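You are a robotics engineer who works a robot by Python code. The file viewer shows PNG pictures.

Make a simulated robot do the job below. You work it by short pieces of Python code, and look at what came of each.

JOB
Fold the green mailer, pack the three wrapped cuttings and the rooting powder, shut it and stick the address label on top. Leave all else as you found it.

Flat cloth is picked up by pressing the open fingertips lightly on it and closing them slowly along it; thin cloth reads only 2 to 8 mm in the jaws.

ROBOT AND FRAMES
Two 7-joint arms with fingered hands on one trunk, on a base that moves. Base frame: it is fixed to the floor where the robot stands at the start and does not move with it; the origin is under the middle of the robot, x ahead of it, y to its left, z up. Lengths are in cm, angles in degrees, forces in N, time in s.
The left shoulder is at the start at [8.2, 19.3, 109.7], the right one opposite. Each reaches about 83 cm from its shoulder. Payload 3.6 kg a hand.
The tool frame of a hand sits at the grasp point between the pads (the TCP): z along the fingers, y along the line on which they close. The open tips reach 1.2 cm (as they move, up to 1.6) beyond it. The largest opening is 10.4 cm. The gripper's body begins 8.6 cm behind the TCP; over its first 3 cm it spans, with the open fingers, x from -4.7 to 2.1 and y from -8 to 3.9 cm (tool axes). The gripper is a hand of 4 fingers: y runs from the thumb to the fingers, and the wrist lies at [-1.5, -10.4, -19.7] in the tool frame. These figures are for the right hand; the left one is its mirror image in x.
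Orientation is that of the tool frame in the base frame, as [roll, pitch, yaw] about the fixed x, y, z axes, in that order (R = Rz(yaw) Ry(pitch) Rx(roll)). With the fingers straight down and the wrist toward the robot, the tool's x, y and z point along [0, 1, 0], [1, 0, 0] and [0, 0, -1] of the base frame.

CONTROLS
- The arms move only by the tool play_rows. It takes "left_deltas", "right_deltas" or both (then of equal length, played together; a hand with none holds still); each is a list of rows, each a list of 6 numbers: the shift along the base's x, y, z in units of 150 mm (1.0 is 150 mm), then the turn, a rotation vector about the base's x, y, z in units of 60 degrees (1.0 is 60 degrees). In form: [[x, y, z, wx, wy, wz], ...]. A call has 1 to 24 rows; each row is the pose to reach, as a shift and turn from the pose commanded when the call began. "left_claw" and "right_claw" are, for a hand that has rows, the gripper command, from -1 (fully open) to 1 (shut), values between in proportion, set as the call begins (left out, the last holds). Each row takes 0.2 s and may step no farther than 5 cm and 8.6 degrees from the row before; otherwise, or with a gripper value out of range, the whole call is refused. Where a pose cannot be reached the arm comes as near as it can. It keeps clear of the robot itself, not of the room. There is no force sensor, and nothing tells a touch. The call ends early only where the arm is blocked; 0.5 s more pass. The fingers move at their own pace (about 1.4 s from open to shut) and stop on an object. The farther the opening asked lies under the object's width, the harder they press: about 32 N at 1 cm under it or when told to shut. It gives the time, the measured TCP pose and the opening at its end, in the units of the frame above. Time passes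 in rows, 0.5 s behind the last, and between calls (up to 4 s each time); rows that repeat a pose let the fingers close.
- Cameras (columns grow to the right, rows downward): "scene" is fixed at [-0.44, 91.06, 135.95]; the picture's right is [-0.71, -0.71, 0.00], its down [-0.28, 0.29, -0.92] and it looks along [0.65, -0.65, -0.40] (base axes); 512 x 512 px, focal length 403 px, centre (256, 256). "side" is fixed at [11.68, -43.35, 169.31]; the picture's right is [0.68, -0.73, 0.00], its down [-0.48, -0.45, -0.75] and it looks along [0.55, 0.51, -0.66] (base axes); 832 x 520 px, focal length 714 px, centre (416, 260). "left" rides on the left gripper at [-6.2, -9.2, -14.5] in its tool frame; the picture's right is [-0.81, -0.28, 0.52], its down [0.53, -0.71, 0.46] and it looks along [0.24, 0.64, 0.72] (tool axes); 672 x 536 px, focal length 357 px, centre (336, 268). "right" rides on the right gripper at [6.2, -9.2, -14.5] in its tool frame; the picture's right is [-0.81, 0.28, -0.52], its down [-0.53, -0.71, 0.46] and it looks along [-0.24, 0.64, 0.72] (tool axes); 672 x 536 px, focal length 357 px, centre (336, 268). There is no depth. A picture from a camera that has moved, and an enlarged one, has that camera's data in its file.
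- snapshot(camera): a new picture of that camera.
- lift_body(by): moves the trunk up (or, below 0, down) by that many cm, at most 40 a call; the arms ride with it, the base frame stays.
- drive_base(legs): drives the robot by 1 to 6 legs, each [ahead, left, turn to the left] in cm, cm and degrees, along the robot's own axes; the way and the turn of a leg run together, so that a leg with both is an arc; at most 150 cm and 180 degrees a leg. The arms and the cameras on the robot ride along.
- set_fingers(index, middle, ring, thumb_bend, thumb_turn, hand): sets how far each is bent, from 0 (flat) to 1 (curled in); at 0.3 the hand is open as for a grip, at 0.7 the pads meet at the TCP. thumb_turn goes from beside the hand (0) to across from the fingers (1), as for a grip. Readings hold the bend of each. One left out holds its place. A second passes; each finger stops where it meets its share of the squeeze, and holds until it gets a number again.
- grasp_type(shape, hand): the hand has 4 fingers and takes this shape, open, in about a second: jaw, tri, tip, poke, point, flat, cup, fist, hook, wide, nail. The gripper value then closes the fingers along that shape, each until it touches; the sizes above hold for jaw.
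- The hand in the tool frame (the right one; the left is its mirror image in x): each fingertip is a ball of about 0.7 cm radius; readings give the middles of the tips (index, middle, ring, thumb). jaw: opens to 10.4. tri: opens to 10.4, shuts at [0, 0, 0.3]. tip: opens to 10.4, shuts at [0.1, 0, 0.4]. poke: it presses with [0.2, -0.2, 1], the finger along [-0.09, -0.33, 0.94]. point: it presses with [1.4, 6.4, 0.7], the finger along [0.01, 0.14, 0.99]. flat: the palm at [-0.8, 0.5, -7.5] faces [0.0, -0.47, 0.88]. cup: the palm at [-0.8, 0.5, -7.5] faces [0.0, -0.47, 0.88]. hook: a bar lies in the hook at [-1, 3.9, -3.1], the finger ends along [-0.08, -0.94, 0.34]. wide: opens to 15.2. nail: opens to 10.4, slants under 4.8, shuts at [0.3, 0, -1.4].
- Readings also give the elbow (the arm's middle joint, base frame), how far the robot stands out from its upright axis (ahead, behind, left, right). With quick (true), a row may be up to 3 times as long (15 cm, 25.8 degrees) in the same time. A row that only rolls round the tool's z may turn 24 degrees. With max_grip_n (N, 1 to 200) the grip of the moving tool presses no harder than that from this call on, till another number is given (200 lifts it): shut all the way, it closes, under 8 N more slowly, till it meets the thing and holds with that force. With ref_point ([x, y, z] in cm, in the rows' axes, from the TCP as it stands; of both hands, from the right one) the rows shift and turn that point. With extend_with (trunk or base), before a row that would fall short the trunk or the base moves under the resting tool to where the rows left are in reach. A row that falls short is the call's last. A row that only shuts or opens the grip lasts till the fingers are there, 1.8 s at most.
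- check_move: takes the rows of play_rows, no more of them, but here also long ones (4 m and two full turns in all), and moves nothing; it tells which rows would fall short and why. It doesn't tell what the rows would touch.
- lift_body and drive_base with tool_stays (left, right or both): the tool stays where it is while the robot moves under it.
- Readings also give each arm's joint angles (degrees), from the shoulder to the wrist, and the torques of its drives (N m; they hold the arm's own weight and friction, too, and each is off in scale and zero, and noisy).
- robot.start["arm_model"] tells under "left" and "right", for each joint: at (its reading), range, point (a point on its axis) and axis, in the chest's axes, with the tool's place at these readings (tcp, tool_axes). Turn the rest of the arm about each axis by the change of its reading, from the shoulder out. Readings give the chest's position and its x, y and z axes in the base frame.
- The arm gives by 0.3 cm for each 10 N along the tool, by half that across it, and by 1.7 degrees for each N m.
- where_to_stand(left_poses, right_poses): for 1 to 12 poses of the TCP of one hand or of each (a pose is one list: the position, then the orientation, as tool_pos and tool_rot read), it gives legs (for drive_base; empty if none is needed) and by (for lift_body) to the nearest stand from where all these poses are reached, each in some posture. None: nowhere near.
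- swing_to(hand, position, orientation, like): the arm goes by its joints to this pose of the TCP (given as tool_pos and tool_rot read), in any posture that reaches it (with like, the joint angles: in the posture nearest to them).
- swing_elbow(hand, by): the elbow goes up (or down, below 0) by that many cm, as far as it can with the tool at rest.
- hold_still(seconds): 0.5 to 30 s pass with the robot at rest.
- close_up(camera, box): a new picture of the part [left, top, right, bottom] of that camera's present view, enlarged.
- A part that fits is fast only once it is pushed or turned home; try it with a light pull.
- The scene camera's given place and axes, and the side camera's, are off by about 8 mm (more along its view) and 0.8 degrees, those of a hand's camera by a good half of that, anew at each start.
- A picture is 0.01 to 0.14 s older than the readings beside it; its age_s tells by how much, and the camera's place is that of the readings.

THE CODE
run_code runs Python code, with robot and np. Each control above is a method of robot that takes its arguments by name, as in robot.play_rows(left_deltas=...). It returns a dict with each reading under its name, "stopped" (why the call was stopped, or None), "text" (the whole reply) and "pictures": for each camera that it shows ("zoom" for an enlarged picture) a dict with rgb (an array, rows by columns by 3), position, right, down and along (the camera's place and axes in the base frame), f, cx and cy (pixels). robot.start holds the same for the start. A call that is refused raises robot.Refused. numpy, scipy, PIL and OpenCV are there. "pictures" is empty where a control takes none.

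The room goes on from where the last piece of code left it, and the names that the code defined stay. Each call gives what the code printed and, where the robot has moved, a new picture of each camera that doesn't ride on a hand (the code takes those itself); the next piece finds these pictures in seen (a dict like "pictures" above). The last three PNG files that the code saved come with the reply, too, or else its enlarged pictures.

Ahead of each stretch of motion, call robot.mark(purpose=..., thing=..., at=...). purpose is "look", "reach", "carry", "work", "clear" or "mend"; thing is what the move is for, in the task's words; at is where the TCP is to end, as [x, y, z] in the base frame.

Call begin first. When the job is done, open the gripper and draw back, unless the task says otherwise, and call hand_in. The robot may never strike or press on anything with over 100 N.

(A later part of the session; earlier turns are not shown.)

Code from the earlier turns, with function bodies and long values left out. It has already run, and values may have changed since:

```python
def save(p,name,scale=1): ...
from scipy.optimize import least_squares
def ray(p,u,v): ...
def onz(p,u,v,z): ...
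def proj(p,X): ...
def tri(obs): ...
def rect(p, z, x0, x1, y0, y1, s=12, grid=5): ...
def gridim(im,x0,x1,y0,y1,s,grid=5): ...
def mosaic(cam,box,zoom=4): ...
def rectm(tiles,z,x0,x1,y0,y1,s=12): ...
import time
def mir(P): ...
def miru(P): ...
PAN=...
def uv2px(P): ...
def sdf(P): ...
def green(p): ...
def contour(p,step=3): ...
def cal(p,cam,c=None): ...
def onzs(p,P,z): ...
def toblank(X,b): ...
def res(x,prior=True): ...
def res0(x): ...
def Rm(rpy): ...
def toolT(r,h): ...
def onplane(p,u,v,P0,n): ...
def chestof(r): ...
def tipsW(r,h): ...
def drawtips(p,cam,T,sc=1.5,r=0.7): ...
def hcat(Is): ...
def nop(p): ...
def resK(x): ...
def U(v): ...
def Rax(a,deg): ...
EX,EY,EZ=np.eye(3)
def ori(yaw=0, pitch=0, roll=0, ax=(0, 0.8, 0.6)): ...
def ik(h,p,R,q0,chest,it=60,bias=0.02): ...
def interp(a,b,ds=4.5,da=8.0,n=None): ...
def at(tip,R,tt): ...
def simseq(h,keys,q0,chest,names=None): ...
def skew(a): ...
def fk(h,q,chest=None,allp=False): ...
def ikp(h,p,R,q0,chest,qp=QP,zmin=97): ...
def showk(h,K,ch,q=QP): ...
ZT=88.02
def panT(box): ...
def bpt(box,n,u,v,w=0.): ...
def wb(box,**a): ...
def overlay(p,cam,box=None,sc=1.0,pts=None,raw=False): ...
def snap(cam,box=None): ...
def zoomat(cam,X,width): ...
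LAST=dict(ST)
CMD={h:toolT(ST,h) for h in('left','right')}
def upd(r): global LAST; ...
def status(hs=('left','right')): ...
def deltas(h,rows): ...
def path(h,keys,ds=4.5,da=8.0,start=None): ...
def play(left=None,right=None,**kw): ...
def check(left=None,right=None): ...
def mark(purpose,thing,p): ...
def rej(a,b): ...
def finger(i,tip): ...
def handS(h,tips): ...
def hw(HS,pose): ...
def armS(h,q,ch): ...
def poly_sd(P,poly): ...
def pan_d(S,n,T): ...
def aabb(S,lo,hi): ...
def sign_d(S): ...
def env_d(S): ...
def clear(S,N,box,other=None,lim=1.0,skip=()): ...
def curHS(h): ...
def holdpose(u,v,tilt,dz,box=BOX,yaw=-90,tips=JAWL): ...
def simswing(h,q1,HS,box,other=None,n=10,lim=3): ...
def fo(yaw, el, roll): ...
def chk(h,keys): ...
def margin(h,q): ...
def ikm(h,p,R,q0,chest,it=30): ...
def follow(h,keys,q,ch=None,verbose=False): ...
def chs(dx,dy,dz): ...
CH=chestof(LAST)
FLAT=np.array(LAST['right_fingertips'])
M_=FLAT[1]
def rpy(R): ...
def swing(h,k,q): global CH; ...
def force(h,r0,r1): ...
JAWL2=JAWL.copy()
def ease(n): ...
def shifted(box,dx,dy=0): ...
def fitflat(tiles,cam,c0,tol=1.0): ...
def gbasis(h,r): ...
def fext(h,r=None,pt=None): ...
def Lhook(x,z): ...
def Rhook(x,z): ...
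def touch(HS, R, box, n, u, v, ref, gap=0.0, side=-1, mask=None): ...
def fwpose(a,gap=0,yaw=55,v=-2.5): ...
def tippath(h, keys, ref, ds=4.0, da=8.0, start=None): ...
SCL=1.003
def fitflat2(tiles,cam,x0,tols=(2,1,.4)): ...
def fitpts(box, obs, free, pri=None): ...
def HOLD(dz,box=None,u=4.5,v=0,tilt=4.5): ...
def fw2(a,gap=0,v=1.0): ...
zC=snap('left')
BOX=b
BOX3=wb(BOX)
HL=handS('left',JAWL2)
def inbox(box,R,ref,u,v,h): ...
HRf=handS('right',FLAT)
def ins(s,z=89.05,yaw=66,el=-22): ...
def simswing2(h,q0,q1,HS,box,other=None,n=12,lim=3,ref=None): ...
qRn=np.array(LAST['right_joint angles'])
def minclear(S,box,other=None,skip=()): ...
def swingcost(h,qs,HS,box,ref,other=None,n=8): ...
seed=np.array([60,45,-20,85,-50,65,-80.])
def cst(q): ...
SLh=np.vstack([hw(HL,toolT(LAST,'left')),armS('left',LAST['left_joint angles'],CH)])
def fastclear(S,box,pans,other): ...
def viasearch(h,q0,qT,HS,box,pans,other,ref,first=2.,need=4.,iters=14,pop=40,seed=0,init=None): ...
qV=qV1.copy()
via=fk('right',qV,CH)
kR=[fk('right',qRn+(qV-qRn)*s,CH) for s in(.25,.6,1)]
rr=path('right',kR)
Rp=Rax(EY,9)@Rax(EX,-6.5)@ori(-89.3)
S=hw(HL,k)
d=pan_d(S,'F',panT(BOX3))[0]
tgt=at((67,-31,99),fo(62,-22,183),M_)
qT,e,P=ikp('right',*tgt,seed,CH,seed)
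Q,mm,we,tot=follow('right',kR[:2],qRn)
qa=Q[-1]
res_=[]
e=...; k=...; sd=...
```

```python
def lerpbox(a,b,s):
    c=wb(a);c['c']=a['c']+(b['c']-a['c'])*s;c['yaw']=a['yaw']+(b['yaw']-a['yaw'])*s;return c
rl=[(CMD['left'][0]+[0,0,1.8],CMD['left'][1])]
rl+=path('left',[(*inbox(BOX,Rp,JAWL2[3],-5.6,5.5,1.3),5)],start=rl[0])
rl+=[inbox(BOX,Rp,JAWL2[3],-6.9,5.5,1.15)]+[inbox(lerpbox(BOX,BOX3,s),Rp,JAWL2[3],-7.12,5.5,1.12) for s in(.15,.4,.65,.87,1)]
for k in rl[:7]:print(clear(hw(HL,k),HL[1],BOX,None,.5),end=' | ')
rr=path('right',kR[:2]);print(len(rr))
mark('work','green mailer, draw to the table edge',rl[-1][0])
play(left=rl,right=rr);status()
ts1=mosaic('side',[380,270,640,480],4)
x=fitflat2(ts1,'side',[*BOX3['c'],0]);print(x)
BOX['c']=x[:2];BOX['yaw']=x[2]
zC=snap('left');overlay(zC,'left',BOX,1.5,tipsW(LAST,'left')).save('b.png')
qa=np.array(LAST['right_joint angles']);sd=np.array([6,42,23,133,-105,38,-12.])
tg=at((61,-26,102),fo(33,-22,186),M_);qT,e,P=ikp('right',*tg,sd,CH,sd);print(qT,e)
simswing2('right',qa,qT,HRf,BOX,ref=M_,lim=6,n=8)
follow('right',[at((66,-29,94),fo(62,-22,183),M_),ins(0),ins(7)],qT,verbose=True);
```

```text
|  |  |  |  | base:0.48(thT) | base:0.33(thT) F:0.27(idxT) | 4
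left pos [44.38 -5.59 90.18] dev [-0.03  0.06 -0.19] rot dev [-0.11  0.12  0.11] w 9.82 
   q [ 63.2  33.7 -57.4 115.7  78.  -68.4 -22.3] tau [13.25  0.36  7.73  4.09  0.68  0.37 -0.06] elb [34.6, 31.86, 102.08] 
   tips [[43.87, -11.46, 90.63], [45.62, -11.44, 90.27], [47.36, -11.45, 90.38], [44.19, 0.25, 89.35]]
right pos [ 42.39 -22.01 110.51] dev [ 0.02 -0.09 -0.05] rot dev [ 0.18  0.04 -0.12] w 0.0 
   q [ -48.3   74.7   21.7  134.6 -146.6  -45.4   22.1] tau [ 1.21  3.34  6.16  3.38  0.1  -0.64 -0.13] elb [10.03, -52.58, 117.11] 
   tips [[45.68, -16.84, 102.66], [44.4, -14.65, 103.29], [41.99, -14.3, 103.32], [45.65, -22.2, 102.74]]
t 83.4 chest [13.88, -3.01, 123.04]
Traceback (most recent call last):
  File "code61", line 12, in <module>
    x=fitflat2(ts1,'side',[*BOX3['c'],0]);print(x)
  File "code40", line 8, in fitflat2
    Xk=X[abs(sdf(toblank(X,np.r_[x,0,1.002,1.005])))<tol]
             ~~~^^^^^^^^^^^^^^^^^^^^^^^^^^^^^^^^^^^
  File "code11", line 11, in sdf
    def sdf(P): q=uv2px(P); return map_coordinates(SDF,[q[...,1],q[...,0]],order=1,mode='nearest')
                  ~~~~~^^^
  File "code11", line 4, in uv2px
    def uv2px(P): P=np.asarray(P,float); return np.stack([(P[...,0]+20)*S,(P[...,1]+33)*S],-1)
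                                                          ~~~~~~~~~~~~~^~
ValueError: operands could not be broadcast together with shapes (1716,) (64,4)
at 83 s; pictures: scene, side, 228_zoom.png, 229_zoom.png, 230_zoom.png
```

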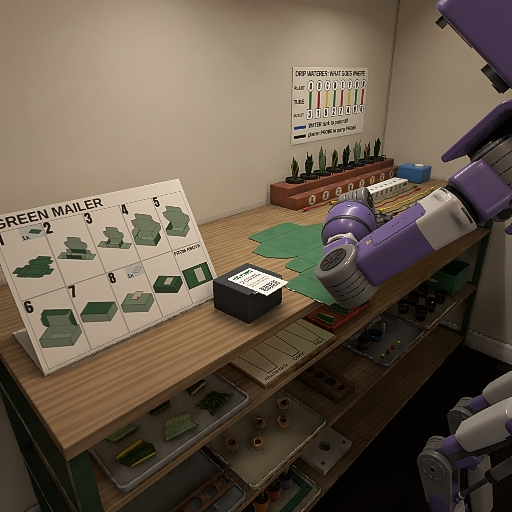

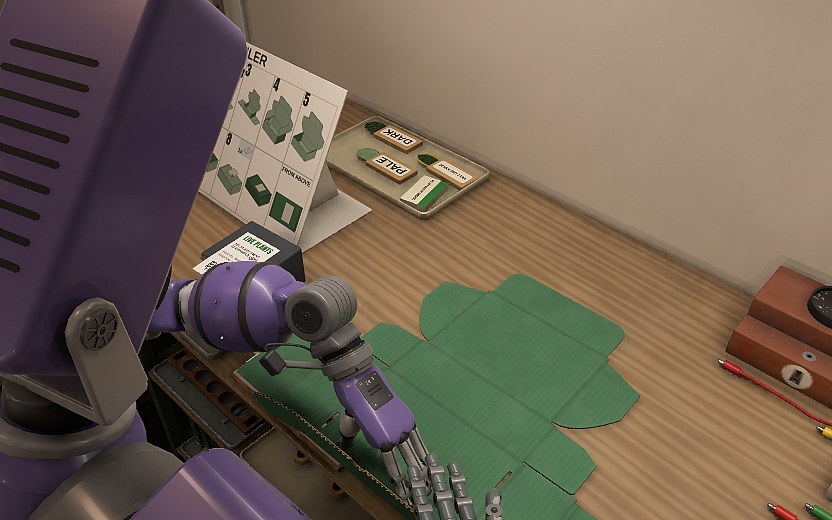

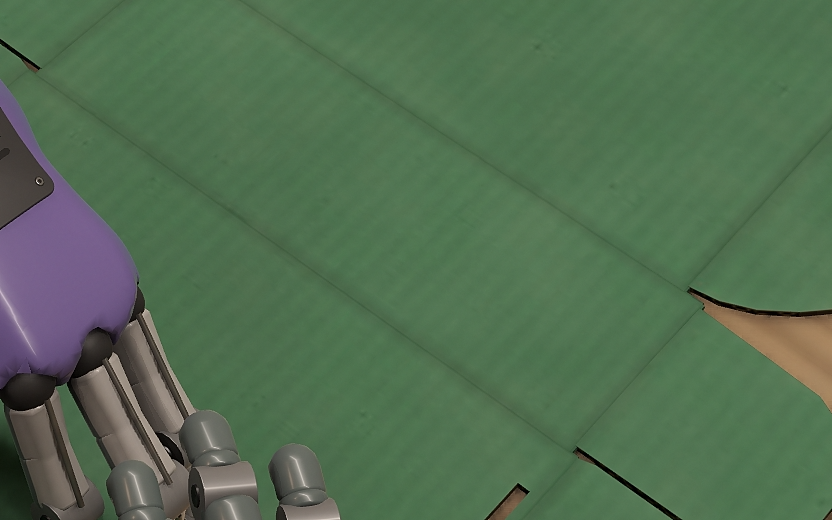

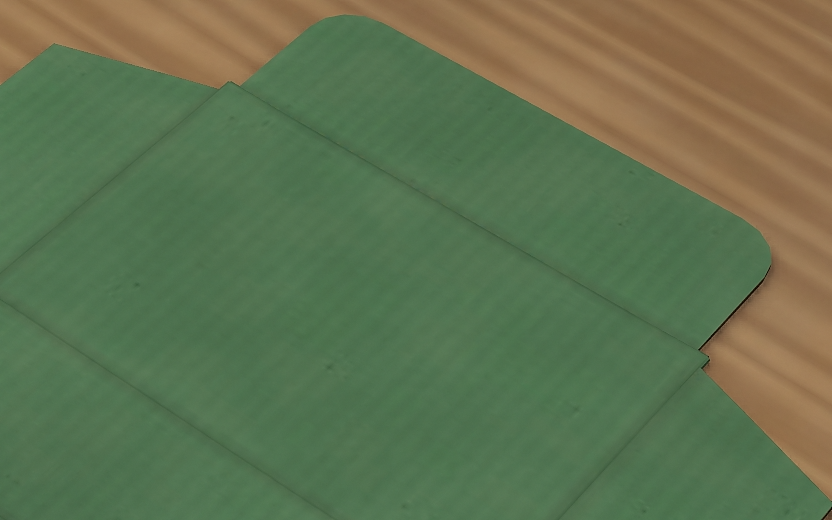

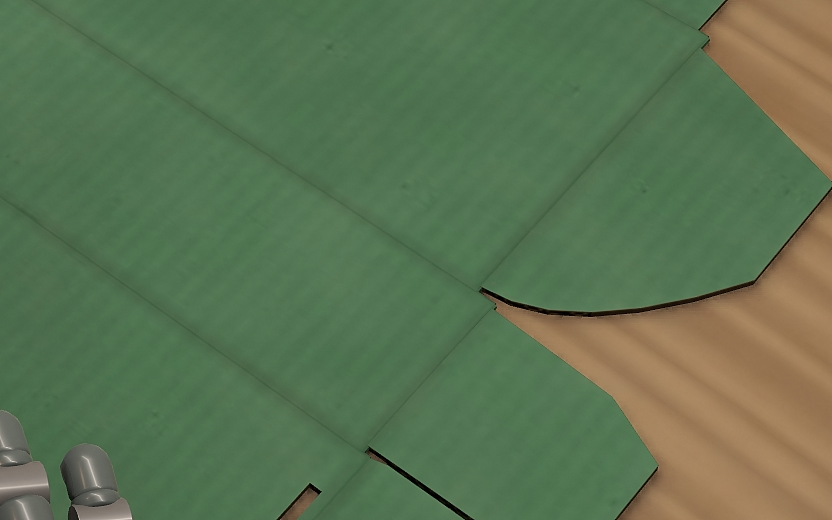

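```python
def uv2px(P): P=np.asarray(P,float); return np.stack([(P[...,0]+20)*40,(P[...,1]+33)*40],-1)
x=fitflat2(ts1,'side',[*BOX3['c'],0]);print(x)
BOX['c']=x[:2];BOX['yaw']=x[2]
zC=snap('left');overlay(zC,'left',BOX,1.5,tipsW(LAST,'left')).save('b.png')
qa=np.array(LAST['right_joint angles']);sd=np.array([6,42,23,133,-105,38,-12.])
SLh=np.vstack([hw(HL,toolT(LAST,'left')),armS('left',LAST['left_joint angles'],CH)])
tg=at((61,-26,102),fo(33,-22,186),M_);qT,e,P=ikp('right',*tg,sd,CH,sd);print(qT,e)
simswing2('right',qa,qT,HRf,BOX,SLh,ref=M_,lim=6,n=8)
follow('right',[at((66,-29,94),fo(62,-22,183),M_),ins(0),ins(7)],qT,verbose=True);
```

```text
[51.64 -5.35  1.04]
[   9.27   42.35   21.49  129.68 -101.07   39.61  -18.08] 2.6091882228486003e-05
0.0 [ 44. -15. 103.] dev 0 F:5.24(idx1) eFR:5.00(idx1)
0.12 [ 50. -18. 102.] dev 1 eFR:5.76(ring1)
0.25 [ 54. -22. 101.] dev 2 
0.38 [ 57. -25. 101.] dev 3 
0.5 [ 59. -28. 101.] dev 4 
0.62 [ 60. -29. 100.] dev 4 
0.75 [ 61. -29. 100.] dev 3 
0.88 [ 61. -28. 101.] dev 2 
1.0 [ 61. -26. 102.] dev 0 
   [ 41.  43.   3.  75. -61.  75. -76.] e 0.0 elb [ 26. -44. 102.] wr [ 53. -52. 104.]
   [ 56.  32.  -8.  56. -67.  76. -85.] e 0.0 elb [ 33. -38. 101.] wr [ 61. -45.  99.]
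   [ 59.  26. -12.  56. -71.  70. -83.] e 0.0 elb [ 35. -35. 101.] wr [ 64. -39.  99.]
at 83 s; pictures: b.png
```

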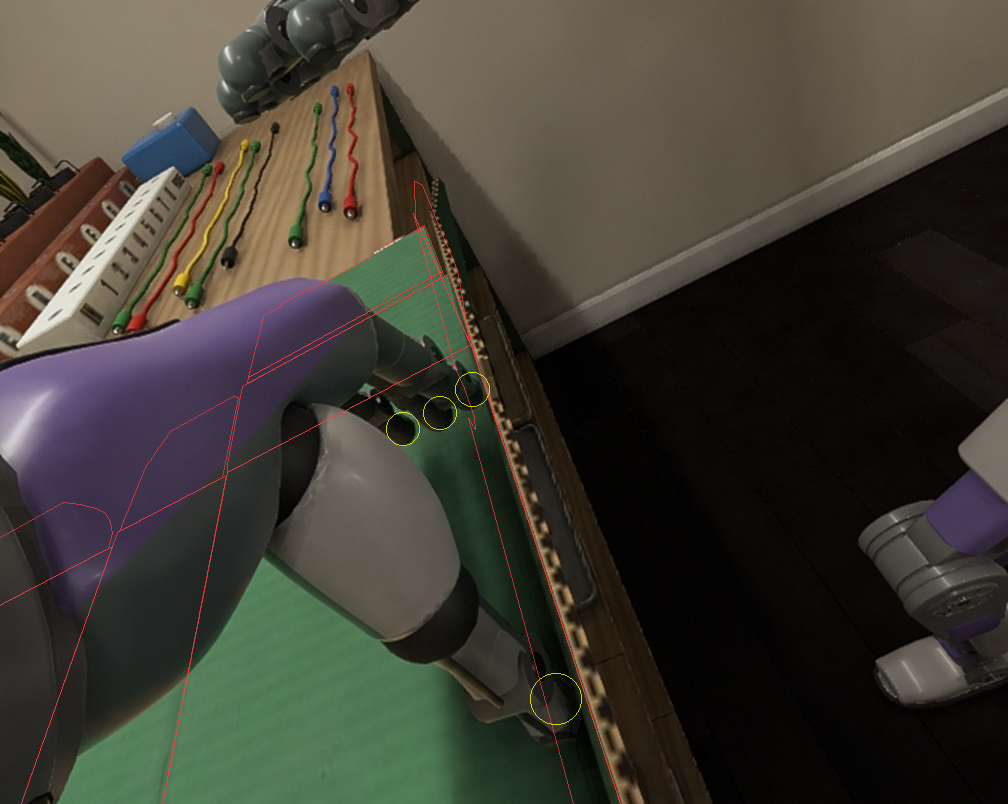

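```python
mark('reach','green mailer, lid',ins(-3.5,90)[0])
swing('right',tg,qT);status(['right'])
kR=[at((66.5,-29,94),fo(58,-22,184),M_),ins(-4.0,89.6)]
t=chk('right',kR+[ins(0),ins(7)]);print(t)
if t.startswith('every'):
    rr=tippath('right',kR,M_)
    p0,R0l=CMD['left'];rl=[(p0+[0,0,-d],R0l) for d in(.3,.55,.8,1.0,1.15)]
    play(left=rl,right=rr);status();print(fext('left')[0])
    zA=zoomat('side',bpt(BOX,'base',15,-8),45);zB=snap('right');zD=zoomat('scene',bpt(BOX,'base',18,5),45)
    overlay(zA,'side',BOX,1.3).save('a.png');overlay(zB,'right',BOX,1.5,tipsW(LAST,'right')).save('b.png');overlay(zD,'scene',BOX,2).save('c.png')
```

```text
right pos [ 59.02 -29.53 111.94] dev [-0.03  0.03 -0.08] rot dev [ 0.05 -0.01 -0.25] w 0.0 
   q [-31.6  80.   36.6 130.2 -54.7  -4.  -45.9] tau [ 5.    6.16  9.28  1.62 -0.12 -0.45 -0.12] elb [14.14, -53.42, 117.92] 
   tips [[61.34, -28.49, 102.31], [61.12, -25.89, 102.31], [59.09, -24.57, 102.62], [59.55, -33.12, 104.33]]
t 85.9 chest [13.99, -3.0, 122.68]
every row is in reach
left pos [44.33 -5.75 89.33] dev [-0.08 -0.1   0.11] rot dev [ 0.19 -0.08  0.07] w 9.77 
   q [ 62.6  33.4 -58.1 115.   77.1 -67.9 -22.9] tau [11.99  0.96  6.18  3.26  0.49  0.16 -0.07] elb [34.37, 31.64, 101.83] 
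   tips [[43.81, -11.24, 89.59], [45.57, -11.6, 89.4], [47.31, -11.62, 89.51], [44.14, 0.23, 88.59]]
right pos [ 69.96 -29.69  99.68] dev [ 0.05 -0.19 -0.02] rot dev [-0.12 -0.14 -0.07] w 0.0 
   q [ 55.9  40.4 -16.1  55.8 -55.1  75.8 -88.5] tau [11.32  8.69  6.57  3.95  0.88  0.02 -0.13] elb [31.36, -41.55, 103.22] 
   tips [[71.75, -27.74, 90.08], [70.11, -25.71, 89.96], [67.67, -25.76, 90.16], [72.78, -32.53, 92.26]]
t 88.1 chest [13.92, -3.05, 122.86]
[ 0.31 -0.62  3.24]
at 89 s; pictures: scene, side, a.png, b.png, c.png
```

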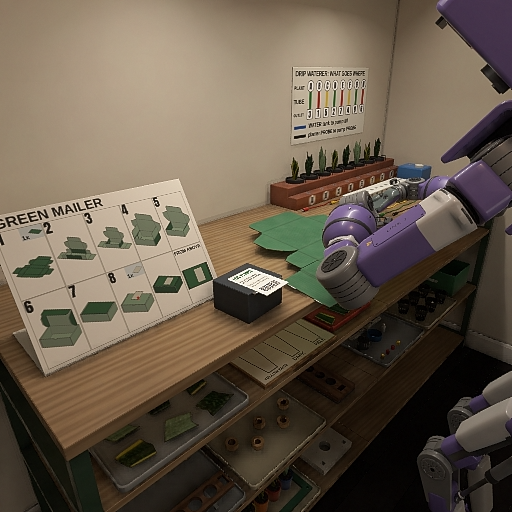

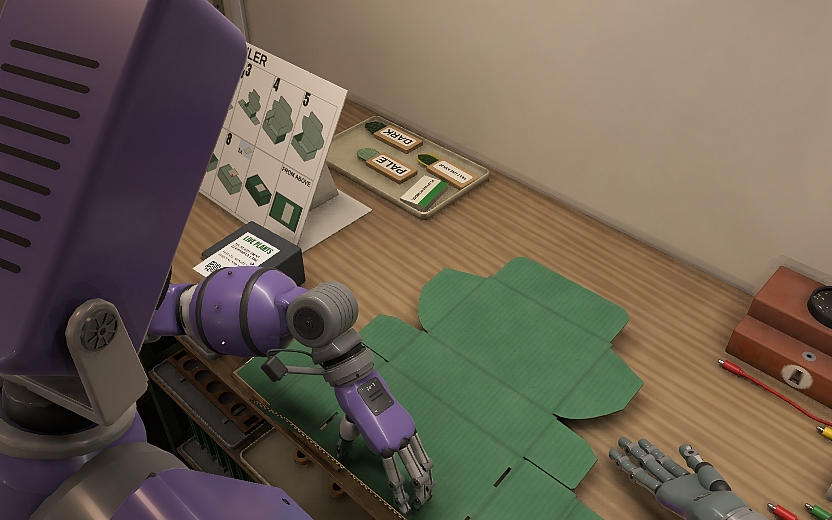

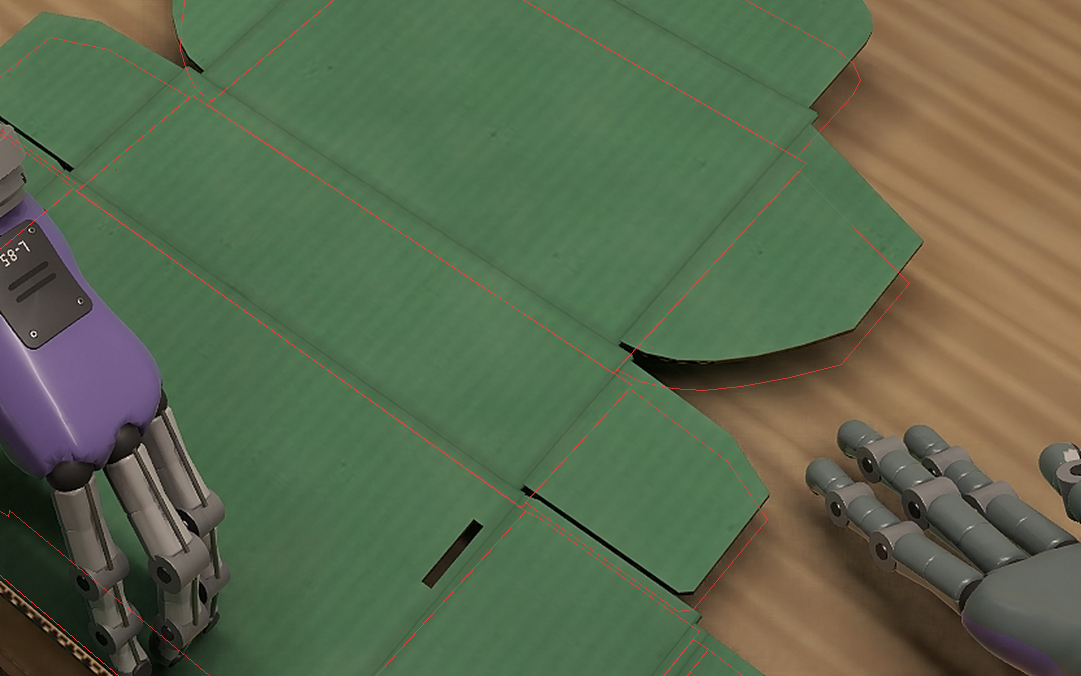

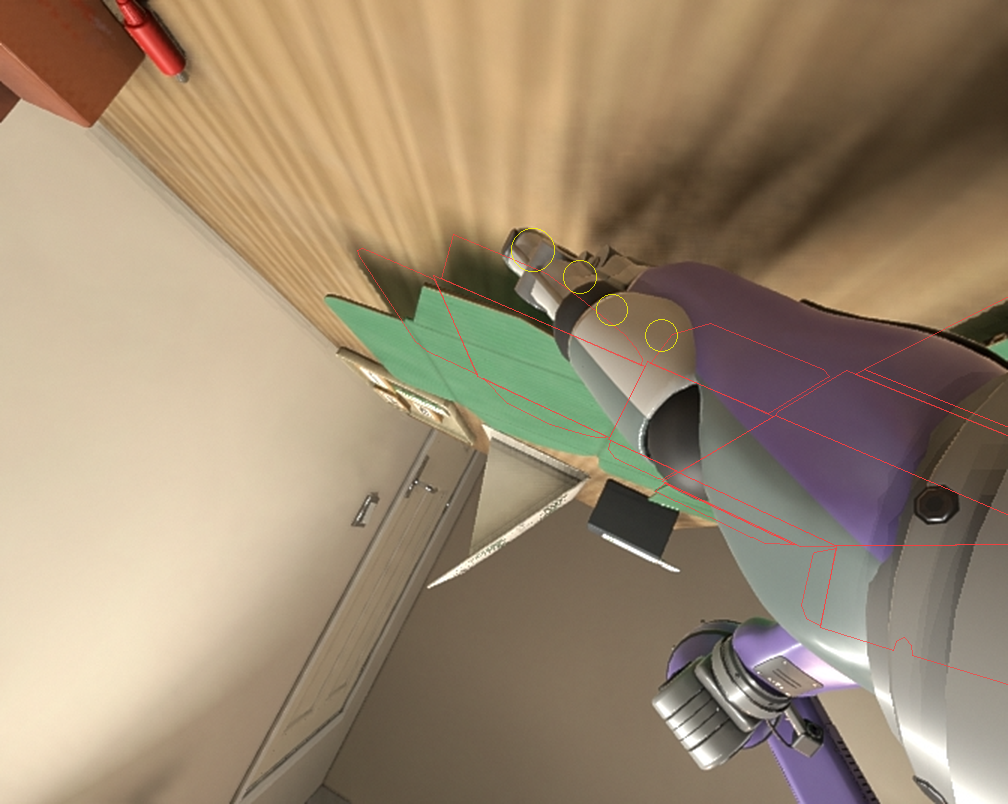

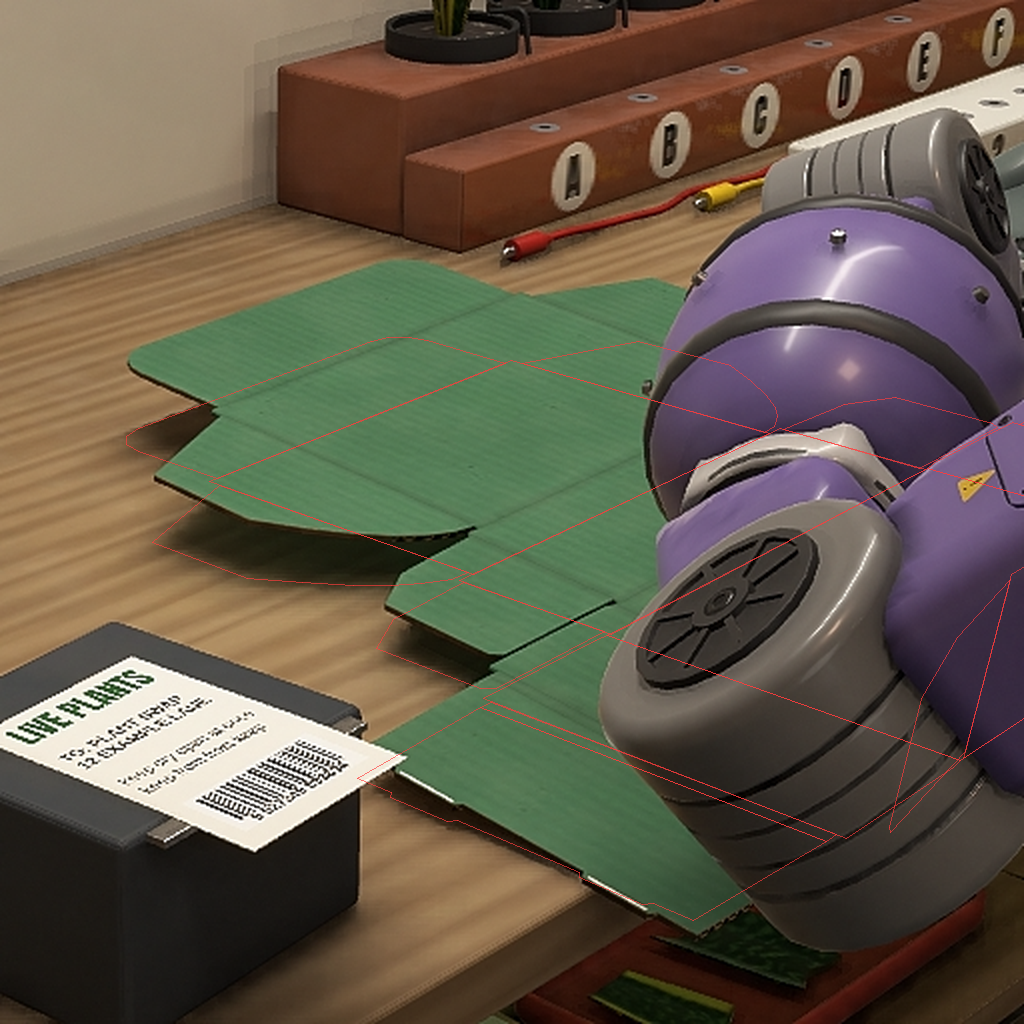

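```python
XE=47.6
def panT(box):
    Rb,tb=Rax(EZ,box['yaw']),np.r_[box['c'],ZT+0.1]
    if box['a']['base']:
        Rt=Rax(EY,-box['a']['base']);pv=np.array([XE,0,ZT]);Rb,tb=Rt@Rb,pv+Rt@(tb-pv)
    T={'base':(Rb,tb)}
    for n,(pa,poly,hp,ha) in PAN.items():
        if pa is None: continue
        Rp_,tp=T[pa];a=np.radians(box['a'][n]);c,s=np.cos(a),np.sin(a)
        Rh=np.array([[1,0,0],[0,c,-s*ha[0]],[0,s*ha[0],c]]) if ha[0] else np.array([[c,0,s*ha[1]],[0,1,0],[-s*ha[1],0,c]])
        h=np.array([hp[0],hp[1],0.]);T[n]=(Rp_@Rh,tp+Rp_@(h-Rh@h))
    return T
s_=SCL
ob=[(zA,'side','fR',(27.8*s_,-17.8*s_,.1),(922/1.3,243/1.3)),(zA,'side','fR',(22.2*s_,-17.8*s_,.1),(855/1.3,329/1.3)),(zA,'side','eBR',(13.8*s_,-19.4*s_,.1),(768/1.3,496/1.3)),(zA,'side','eBL',(13.8*s_,19.4*s_,.1),(43/1.3,12/1.3)),(zA,'side','base',(7.87,-12.1,.1),(524/1.3,489/1.3)),
 (zB,'right','fR',(27.8*s_,-17.8*s_,.1),(421/1.5,287/1.5)),(zD,'scene','fL',(27.8*s_,17.8*s_,.1),(155/2,477/2)),(zD,'scene','eBL',(13.8*s_,19.4*s_,.1),(386/2,605/2)),(zD,'scene','base',(7.87,12.1,.1),(614/2,600/2)),(zD,'scene','fR',(27.8*s_,-17.8*s_,.1),(655/2,278/2))]
BT=fitpts(wb(BOX,base=8),ob,['base','B','lid','x','y','yaw'])
KL={'F':24,'B':24,'eFL':7.2,'eFR':7.2,'eBL':7.2,'eBR':7.2,'lid':22.2,'fL':14.3,'fR':14.3,'tuck':21.1,'oL':15.7,'oR':15.7,'sL':15.1,'sR':15.1,'iL':15.1,'iR':15.1}
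KC=0.83  # N cm / rad per cm of crease
def parea(poly):
    P=np.array(poly);Q=np.roll(P,-1,0);c=P[:,0]*Q[:,1]-Q[:,0]*P[:,1];A=c.sum()/2;return abs(A),np.r_[((P+Q)*c[:,None]).sum(0)/(6*A),0]
AREA={n:parea(PAN[n][1]) for n in PAN};RHO=0.045*0.00981
def edgepts(n,step=.6):
    P=np.array(PAN[n][1]);out=[]
    for a,b in zip(P,np.roll(P,-1,0)):
        m=max(1,int(np.linalg.norm(b-a)/step));out+=[a+(b-a)*s for s in np.arange(m)/m]
    return np.c_[np.array(out),np.zeros(len(out))]
EP={n:edgepts(n) for n in PAN}
def relax(box,rest,free,balls,pans,pairs=(),floor=(),grav=1.):
    # quasi-static equilibrium of the free creases against hand balls; returns box, force on each ball
    x0=np.array([box['a'][n] for n in free]);b=wb(box);T0=panT(box)
    near={n:np.where(pan_d(balls,n,T0)[0]<2.5)[0] for n in pans}
    side={n:np.sign(pan_d(balls[near[n]],n,T0)[1][:,2]) for n in pans if len(near[n])}
    kk=np.sqrt([KC*KL[n] for n in free]);r0=np.array([rest.get(n,0) for n in free])
    def f(x):
        b['a'].update(zip(free,x));T=panT(b);o=[kk*np.radians(x-r0)]
        o.append([np.sqrt(2*grav*RHO*AREA[n][0]*((T[n][0]@AREA[n][1]+T[n][1])[2]-60)) for n in PAN])
        for n in side:
            d,Q=pan_d(balls[near[n]],n,T);ins_=poly_sd(Q[:,:2],PAN[n][1])<0
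            d=np.where(ins_,Q[:,2]*side[n]-.1-balls[near[n],3],d);o.append(np.minimum(d,0)*5)
        for a,c in pairs:
            X=np.c_[EP[a]@T[a][0].T+T[a][1],np.full(len(EP[a]),.08)];o.append(np.minimum(pan_d(X,c,T)[0],0)*8)
        for a in floor:o.append(np.minimum((EP[a]@T[a][0].T+T[a][1])[:,2]-(ZT+floor[a]),0)*3)
        return np.concatenate(o)
    s=least_squares(f,x0,bounds=(x0-12,x0+12),diff_step=None,x_scale=3,max_nfev=40);f(s.x)
    T=panT(b);C=[]
    for n in side:
        d,_=pan_d(balls[near[n]],n,T)
        for i in np.where(d<-.004)[0]:C.append((n,near[n][i],-d[i]*25))
    return b,C
def simrun(box,rest,free,frames,names,pans,pairs=(),floor={},sub=4,verbose=True):
    rest=dict(rest);prev=frames[0];out=[]
    for fr in frames:
        for s in np.arange(1,sub+1)/sub:
            box,C=relax(box,rest,free,prev+(fr-prev)*s,pans,pairs,floor)
            for n in free:rest[n]=max(rest.get(n,0),.72*(box['a'][n]-29.5)) if box['a'][n]>29.5 else rest.get(n,0)
        prev=fr;out.append(box)
        if verbose:print(' '.join('%s %.0f'%(n,box['a'][n]) for n in free),'|',' '.join('%s/%s %.1f'%(n,names[i],F) for n,i,F in C))
    print('rest',{n:round(rest[n]) for n in free});return out,rest
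for s in(-2,0,2,4):print(s,clear(np.vstack([hw(HRf,ins(s,89.05,66,-19)),armS('right',ikm('right',*ins(s,89.05,66,-19),np.array(LAST['right_joint angles']),CH)[0],CH)]),HRf[1],BT,None,2.5))
```

```text
{'base': np.float64(7.4), 'B': np.float64(-3.67), 'lid': np.float64(1.84), 'x': np.float64(51.5), 'y': np.float64(-5.39), 'yaw': np.float64(0.89)} res [ 0.05 -0.16 -0.13 -0.02  0.19  0.01  0.19 -0.02 -0.03  0.06  0.44  0.04  0.11 -0.18 -0.12 -0.01  0.15 -0.02 -0.27  0.09]
-2 table:0.33(midT) cables:2.41(arm1) eBR:1.40(ring2) fR:2.09(midT)
0 table:0.33(midT) cables:2.32(arm1) eBR:1.36(ring2) fR:0.81(midT)
2 table:0.33(midT) cables:2.24(arm1) eBR:1.41(ring1) fR:0.03(ringT)
4 table:0.33(midT) cables:2.21(arm1) eBR:1.51(ring1) lid:1.48(ringT) fR:-0.49(ring2)
at 89 s; pictures: none, as the robot has not moved
```

```python
B0=wb(BT,base=0,B=0,lid=0);B0['c']=np.array([51.55,-5.37])
def HOLD(dz,box,u=-.7,v=-3,tilt=33):
    k=holdpose(u,v,tilt,dz,box,tips=JAWL2);c=bpt(box,'base',u,v,0);Rz=Rax(EZ,box['yaw'])
    return (c+Rz@(k[0]-c),Rz@k[1])
Lh=HOLD(0,B0);Q,mm,we,tot=follow('left',[HOLD(1,B0),Lh],np.array(LAST['left_joint angles']),verbose=True)
SLh=hw(HL,Lh);print(clear(np.vstack([SLh,armS('left',Q[-1],CH)]),HL[1],B0,None,2))
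def lidpose(box,phi,rho,v,yaw,el,roll=183):
    a=np.radians(phi);return at(bpt(box,'base',7.87+rho*np.cos(a),v,rho*np.sin(a)),fo(yaw+box['yaw'],el,roll),FLAT[2])
LP=[(16,11.8,-11,70,-19),(33,11.8,-9.5,78,-16),(52,11.5,-8.5,86,-13),(70,11.2,-8.5,93,-13),(88,10.6,-8.5,98,-16),(104,10,-8.5,100,-21),(117,9.4,-8.5,99,-26),(126,9,-8.5,97,-29),(131,8.8,-8.5,96,-30)]
ks=[ins(4,89.05,66,-19)]+[lidpose(B0,*p) for p in LP]
follow('right',ks,np.array(LAST['right_joint angles']),verbose=True);print(chk('right',ks))
frames=[np.vstack([hw(HRf,k),SLh]) for k in ks];names=['R'+n for n in HRf[1]]+['L'+n for n in HL[1]]
t0=time.time()
out,rest=simrun(wb(B0,B=10,fR=8),{},['B','lid','fR','fL','tuck','eBR'],frames,names,['B','lid','fR','fL','tuck','eBR'],floor={'eBR':.25})
print(time.time()-t0)
```

```text
[ 62.  30. -67. 126.  28. -65. -18.] e 0.0 elb [ 34.  29. 100.] wr [ 41.   2. 108.]
   [ 61.  30. -67. 125.  27. -63. -19.] e 0.0 elb [ 34.  29. 100.] wr [ 41.   2. 107.]
table:0.18(thT) base:-0.02(thT) F:0.85(th0)
   [ 59.  32. -19.  55. -57.  70. -89.] e 0.0 elb [ 34. -38. 102.] wr [ 62. -42.  97.]
   [ 64.  30. -21.  52. -58.  74. -88.] e 0.0 elb [ 36. -37. 103.] wr [ 64. -41.  99.]
   [ 69.  29. -22.  47. -56.  83. -89.] e 0.0 elb [ 38. -36. 104.] wr [ 66. -40. 101.]
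   [ 71.  28. -23.  46. -54.  91. -88.] e 0.0 elb [ 38. -36. 105.] wr [ 67. -40. 102.]
   [ 71.  29. -23.  50. -52.  96. -85.] e 0.0 elb [ 38. -36. 105.] wr [ 67. -40. 104.]
   [ 68.  32. -24.  59. -52.  97. -81.] e 0.0 elb [ 37. -38. 104.] wr [ 66. -39. 105.]
   [ 64.  36. -25.  70. -53.  95. -78.] e 0.0 elb [ 35. -39. 104.] wr [ 64. -38. 107.]
   [ 60.  39. -25.  79. -56.  90. -75.] e 0.0 elb [ 33. -41. 103.] wr [ 61. -37. 107.]
   [ 56.  42. -24.  86. -57.  86. -73.] e 0.0 elb [ 31. -42. 103.] wr [ 59. -37. 108.]
   [ 54.  43. -24.  88. -58.  84. -73.] e 0.0 elb [ 30. -43. 103.] wr [ 58. -37. 107.]
every row is in reach
B 11 lid -1 fR 14 fL -0 tuck -1 eBR 4 | fR/Rring2 0.8
B 20 lid 2 fR 22 fL -0 tuck -1 eBR 2 | fR/Rring1 1.1
B 36 lid 11 fR 17 fL -0 tuck -1 eBR -0 | lid/Rring2 0.2 fR/Rring1 0.6 fR/Rring2 0.2 fR/Rrings0 0.4
B 53 lid 15 fR 15 fL -0 tuck -0 eBR -0 | lid/Rring2 0.9 fR/Rpalm 0.5
B 69 lid 16 fR 2 fL -0 tuck -0 eBR -0 | lid/Rring2 1.4
B 64 lid 37 fR 20 fL 0 tuck 0 eBR -0 | lid/Rmid1 1.7 lid/Rmid2 22.5 lid/RmidT 10.4 lid/Rmids1 15.0 lid/Rmids1 19.0 lid/Rmids2 15.0 fR/Rmid1 9.6 fR/Rmids1 14.0 fR/Rring1 6.2 fR/Rrings0 0.8 fR/Rrings0 14.9 fR/Rrings0 17.0
B 68 lid 14 fR 40 fL -0 tuck -0 eBR -0 | lid/Ridx2 0.5 fR/Ridx1 20.7 fR/Ridxs0 2.3 fR/Ridxs1 12.2 fR/Rmids0 7.7 fR/Rmids0 17.7 fR/Rpalm 0.7 fR/Rpalm 2.8
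B 68 lid 19 fR 43 fL -0 tuck -0 eBR -0 | lid/RthT 4.9 fR/Ridx1 6.2 fR/Ridxs0 11.9 fR/Ridxs0 18.5 fR/Rmids0 1.4 fR/RthT 4.7 fR/Rpalm 4.0 fR/Rpalm 5.4
B 75 lid 20 fR 43 fL 0 tuck 0 eBR -0 | lid/RthT 3.5 fR/Ridx1 4.0 fR/Ridxs0 12.9 fR/Ridxs0 17.2 fR/RthT 3.8 fR/Rpalm 2.2 fR/Rpalm 4.2
B 82 lid -0 fR 36 fL -0 tuck -0 eBR -0 | lid/RthT 1.8 fR/Ridxs0 0.4 fR/Ridxs0 3.0 fR/RthT 2.3 fR/Rpalm 1.1
rest {'B': 38, 'lid': 5, 'fR': 14, 'fL': 0, 'tuck': 0, 'eBR': 0}
3.8680851459503174
at 91 s; pictures: scene, side
```

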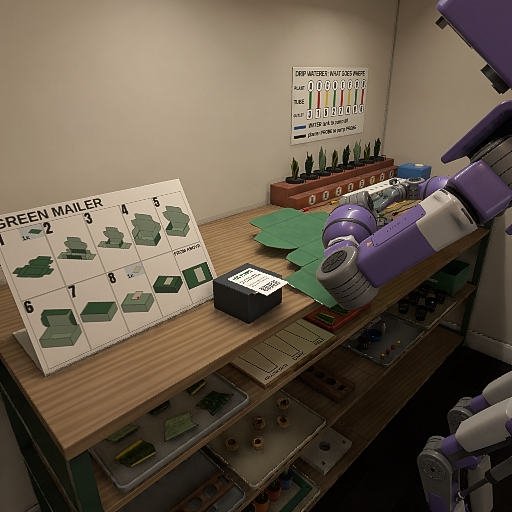

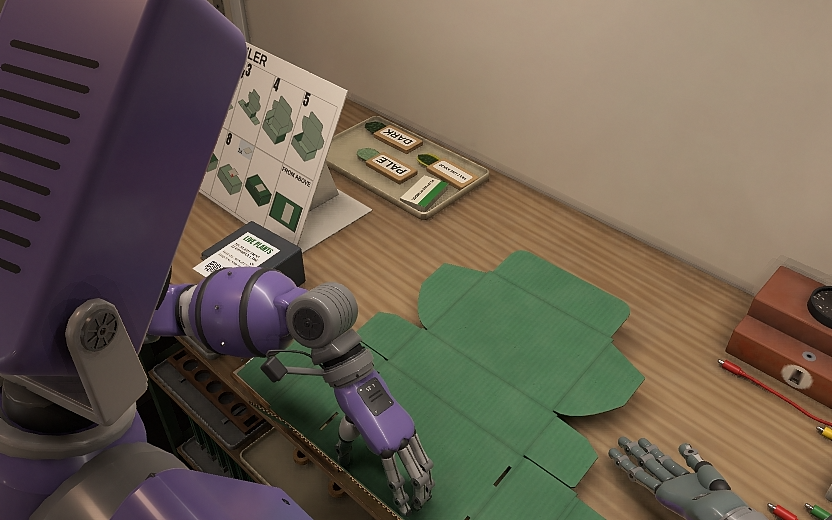

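```python
def simrun(box,rest,free,frames,names,pans,pairs=(),floor={},step=.3,verbose=True):
    rest=dict(rest);prev=frames[0];out=[]
    for fr in frames:
        m=np.array([('wrist' not in n and 'cam' not in n) for n in names])
        sub=max(2,int(np.ceil(np.linalg.norm((fr-prev)[m,:3],axis=1).max()/step)))
        for s in np.arange(1,sub+1)/sub:
            box,C=relax(box,rest,free,prev+(fr-prev)*s,pans,pairs,floor)
            for n in free:rest[n]=max(rest.get(n,0),.72*(box['a'][n]-29.5)) if box['a'][n]>29.5 else rest.get(n,0)
        prev=fr;out.append(box)
        if verbose:print(' '.join('%s %.0f'%(n,box['a'][n]) for n in free),'|',' '.join('%s/%s %.1f'%(n,names[i],F) for n,i,F in C))
    print('rest',{n:round(rest[n]) for n in free});return out,rest
t0=time.time()
out,rest=simrun(wb(B0,B=10,fR=8),{},['B','lid','fR','fL','tuck','eBR'],frames,names,['B','lid','fR','fL','tuck','eBR'],floor={'eBR':.25})
print(time.time()-t0)
```

```text
B 11 lid -1 fR 14 fL -0 tuck -1 eBR 4 | fR/Rring2 0.8
B 20 lid 2 fR 22 fL -0 tuck -1 eBR 2 | fR/Rring1 1.1
B 36 lid 10 fR 17 fL -0 tuck -1 eBR -0 | lid/Rring2 0.1 fR/Rring1 0.6 fR/Rring2 0.2 fR/Rrings0 0.4
B 53 lid 14 fR 15 fL -0 tuck -0 eBR -0 | lid/Rring2 0.8 fR/Rpalm 0.5
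B 70 lid 15 fR 3 fL -0 tuck -0 eBR -0 | lid/Rring2 1.3
B 88 lid 15 fR 0 fL 0 tuck 0 eBR -0 | lid/RringT 1.5
B 105 lid 16 fR 0 fL 0 tuck 0 eBR 0 | lid/RringT 1.7
B 120 lid 6 fR 0 fL 0 tuck -1 eBR 0 | lid/RringT 2.3 tuck/Lwrist 0.2
B 132 lid -10 fR 0 fL 0 tuck -3 eBR 1 | lid/RringT 3.5 tuck/Lwrist 0.6
B 138 lid -19 fR 0 fL 0 tuck -4 eBR 1 | lid/RringT 4.2 tuck/Lwrist 0.7
rest {'B': 78, 'lid': 0, 'fR': 0, 'fL': 0, 'tuck': 0, 'eBR': 0}
10.896766185760498
at 91 s; pictures: none, as the robot has not moved
```

```python
rr=[ins(-2,89.2,66,-20),ins(.3,89.1,66,-19),ins(2.4,89.1,66,-19),ins(3.6,89.1,66,-19)]
p0,R0l=CMD['left']
rl=[(p0,R0l)]*3+[(p0+[0,0,.5],R0l),(p0+[.3,0,1.5],R0l)]
rl+=tippath('left',[(*HOLD(1.6,B0),6)],JAWL2[3],start=rl[-1])+[HOLD(.7,B0),HOLD(0,B0),HOLD(-.45,B0),HOLD(-.8,B0)]
for k in rl[4:]:print(clear(hw(HL,k),HL[1],wb(BT,base=6),None,.7),end=' | ')
mark('reach','green mailer, lid',rr[-1][0])
play(left=rl,right=rr);status();print(fext('left')[0],LAST['left_fingertips'])
zA=zoomat('side',bpt(BOX,'base',10,-4),50);zC=snap('left')
overlay(zA,'side',wb(B0,B=8),1.3).save('a.png');overlay(zC,'left',wb(B0,B=8),1.5,tipsW(LAST,'left')).save('b.png')
```

```text
F:0.48(idxT) |  |  |  |  |  |  | base:0.30(thT) | table:0.18(thT) base:-0.39(thT) | table:-0.27(thT) base:-0.72(thT) | table:-0.62(thT) base:-0.48(idxT) | left pos [50.9  -8.47 89.16] dev [-0.04 -0.08  0.55] rot dev [-0.6  -0.57  0.03] w 9.91 
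   q [ 59.7  29.9 -67.3 124.6  25.8 -61.4 -19. ] tau [ 7.01  1.58  2.43  1.53  0.61 -0.24 -0.01] elb [33.76, 29.68, 100.16] 
   tips [[50.9, -14.45, 88.87], [52.15, -14.3, 89.61], [53.36, -14.33, 90.87], [51.03, -2.54, 89.01]]
right pos [ 72.68 -23.01  98.93] dev [-0.11  0.02 -0.07] rot dev [-0.23 -0.15 -0.12] w 0.0 
   q [ 58.4  32.5 -18.6  54.5 -57.1  70.  -89.8] tau [14.07  6.33  6.11  4.93  1.36  0.23 -0.07] elb [33.54, -38.11, 101.57] 
   tips [[74.67, -20.62, 89.47], [72.92, -18.76, 88.85], [70.65, -18.71, 89.28], [75.65, -25.51, 91.45]]
t 94.1 chest [13.91, -3.01, 122.87]
[-1.87  3.24 14.6 ] [[-0.32, 5.97, 0.32], [1.13, 5.86, 0.39], [2.83, 5.94, 0.01], [0.19, -5.93, 0.12]]
at 94 s; pictures: scene, side, a.png, b.png
```

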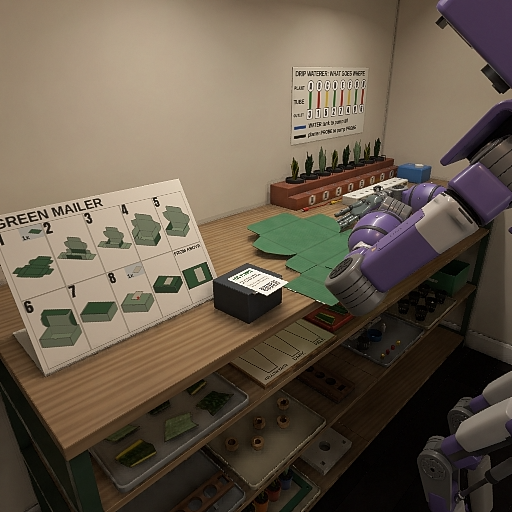

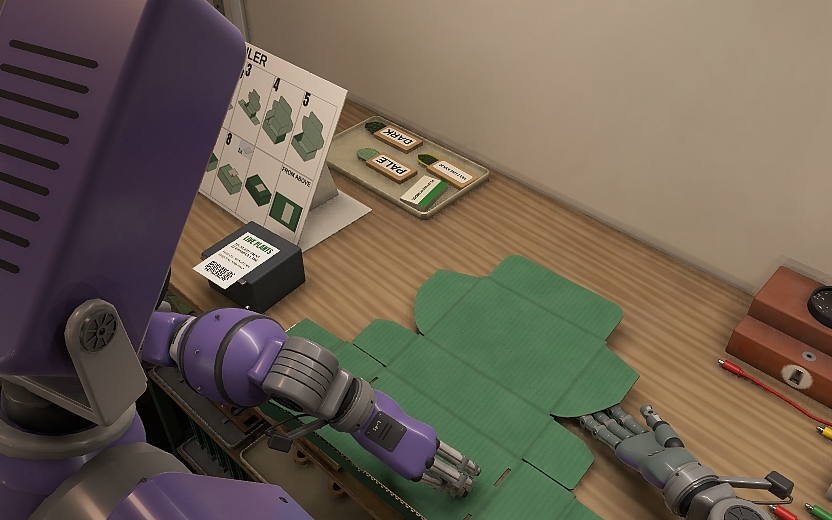

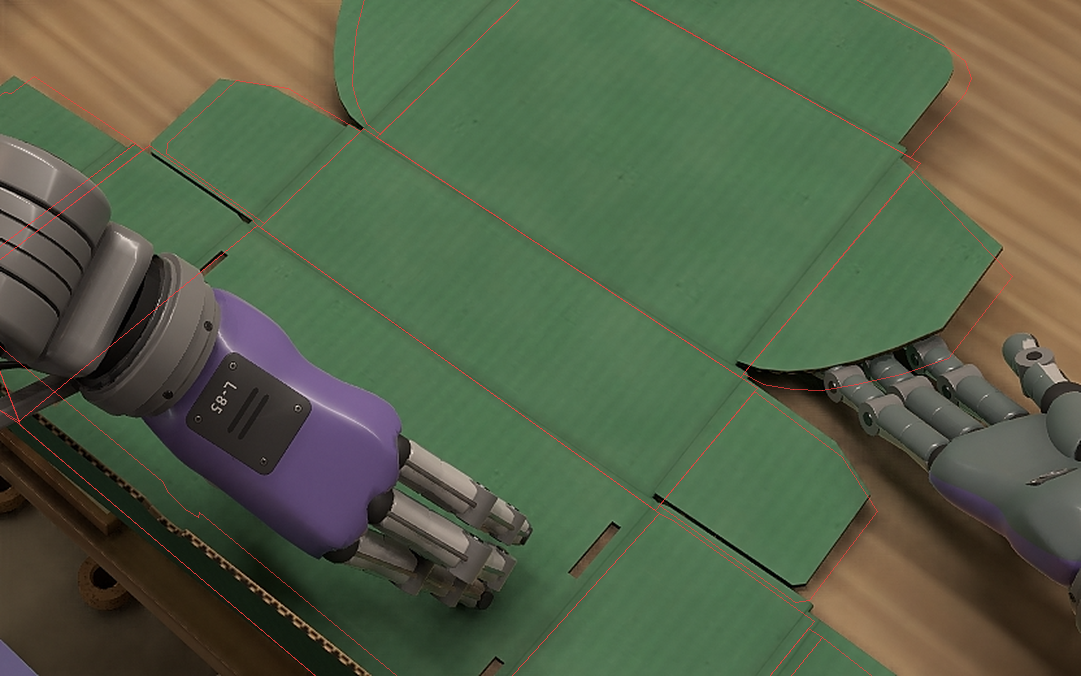

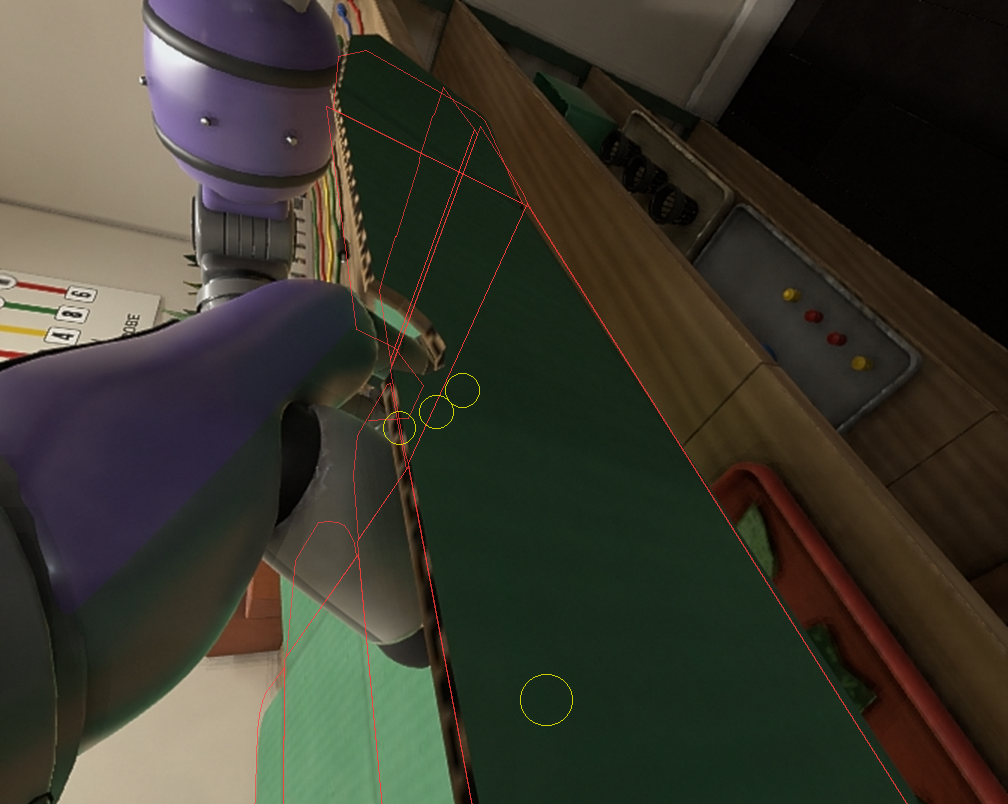

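```python
ob=[(zA,'side','base',(7.87,-12.1,.1),(655/1.3,496/1.3)),(zA,'side','base',(7.87,12.1,.1),(250/1.3,221/1.3)),(zA,'side','base',(5.77,-11.85,.1),(620/1.3,526/1.3)),(zA,'side','base',(2.56,-11.85,.1),(578/1.3,577/1.3)),(zA,'side','iL',(7.27,28.28,.1),(14/1.3,76/1.3)),(zA,'side','oR',(7.97,-20.1,.1),(813/1.3,604/1.3)),
    (zA,'side','F',(-15.6,1.05,0),(148/1.3,502/1.3)),(zA,'side','F',(-15.6,-1.05,0),(186/1.3,534/1.3)),(zC,'left','F',(-15.6,1.05,0),(388/1.5,384/1.5)),(zC,'left','F',(-15.6,-1.05,0),(370/1.5,288/1.5))]
B0=fitpts(B0,ob,['x','y','yaw','F']);BOX=wb(B0)
ks=[lidpose(B0,*p) for p in LP]
rr=tippath('right',ks[:6],FLAT[2],ds=2.6)
mark('work','green mailer, fold the back wall',ks[-1][0])
play(left=[(CMD['left'][0]+[0,0,-.15],CMD['left'][1])],right=rr);status();print(fext('left')[0],fext('right')[0])
bb=wb(B0,B=105,lid=16)
zA=zoomat('side',bpt(BOX,'base',3,-4,8),55);zD=zoomat('scene',bpt(BOX,'base',3,0,12),50)
overlay(zA,'side',bb,1.3).save('a.png');overlay(zD,'scene',bb,1.6).save('b.png')
```

```text
{'x': np.float64(51.62), 'y': np.float64(-5.1), 'yaw': np.float64(2.63), 'F': np.float64(75.32)} res [-0.06  0.05 -0.08  0.14  0.07 -0.01  0.02 -0.04  0.15  0.17 -0.01 -0.09 -0.01 -0.1  -0.02 -0.19  0.14 -0.13  0.16  0.03]
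left pos [50.97 -8.52 89.26] dev [ 0.03 -0.13  0.8 ] rot dev [-0.77 -0.68  0.02] w 9.5 
   q [ 59.7  29.7 -67.2 124.6  25.5 -61.4 -19. ] tau [ 5.92  2.71 -0.19  0.2   1.21 -1.04  0.06] elb [33.69, 29.65, 99.91] 
   tips [[50.65, -14.46, 88.75], [52.22, -14.35, 89.73], [53.42, -14.37, 90.99], [50.97, -2.7, 89.09]]
right pos [ 61.73 -15.26 107.37] dev [0.03 0.08 0.1 ] rot dev [ 0.09 -0.19 -0.16] w 0.0 
   q [ 65.7  34.2 -25.7  66.4 -53.6  96.5 -79.4] tau [12.28  5.48  5.87  3.48  0.8   0.23 -0.1 ] elb [35.61, -38.6, 104.38] 
   tips [[61.97, -12.45, 97.82], [59.47, -12.03, 97.23], [57.48, -13.14, 98.39], [65.66, -15.72, 99.92]]
t 97.0 chest [13.89, -3.0, 122.86]
[-0.55  2.38 19.32] [1.22 3.32 4.05]
at 97 s; pictures: scene, side, a.png, b.png
```

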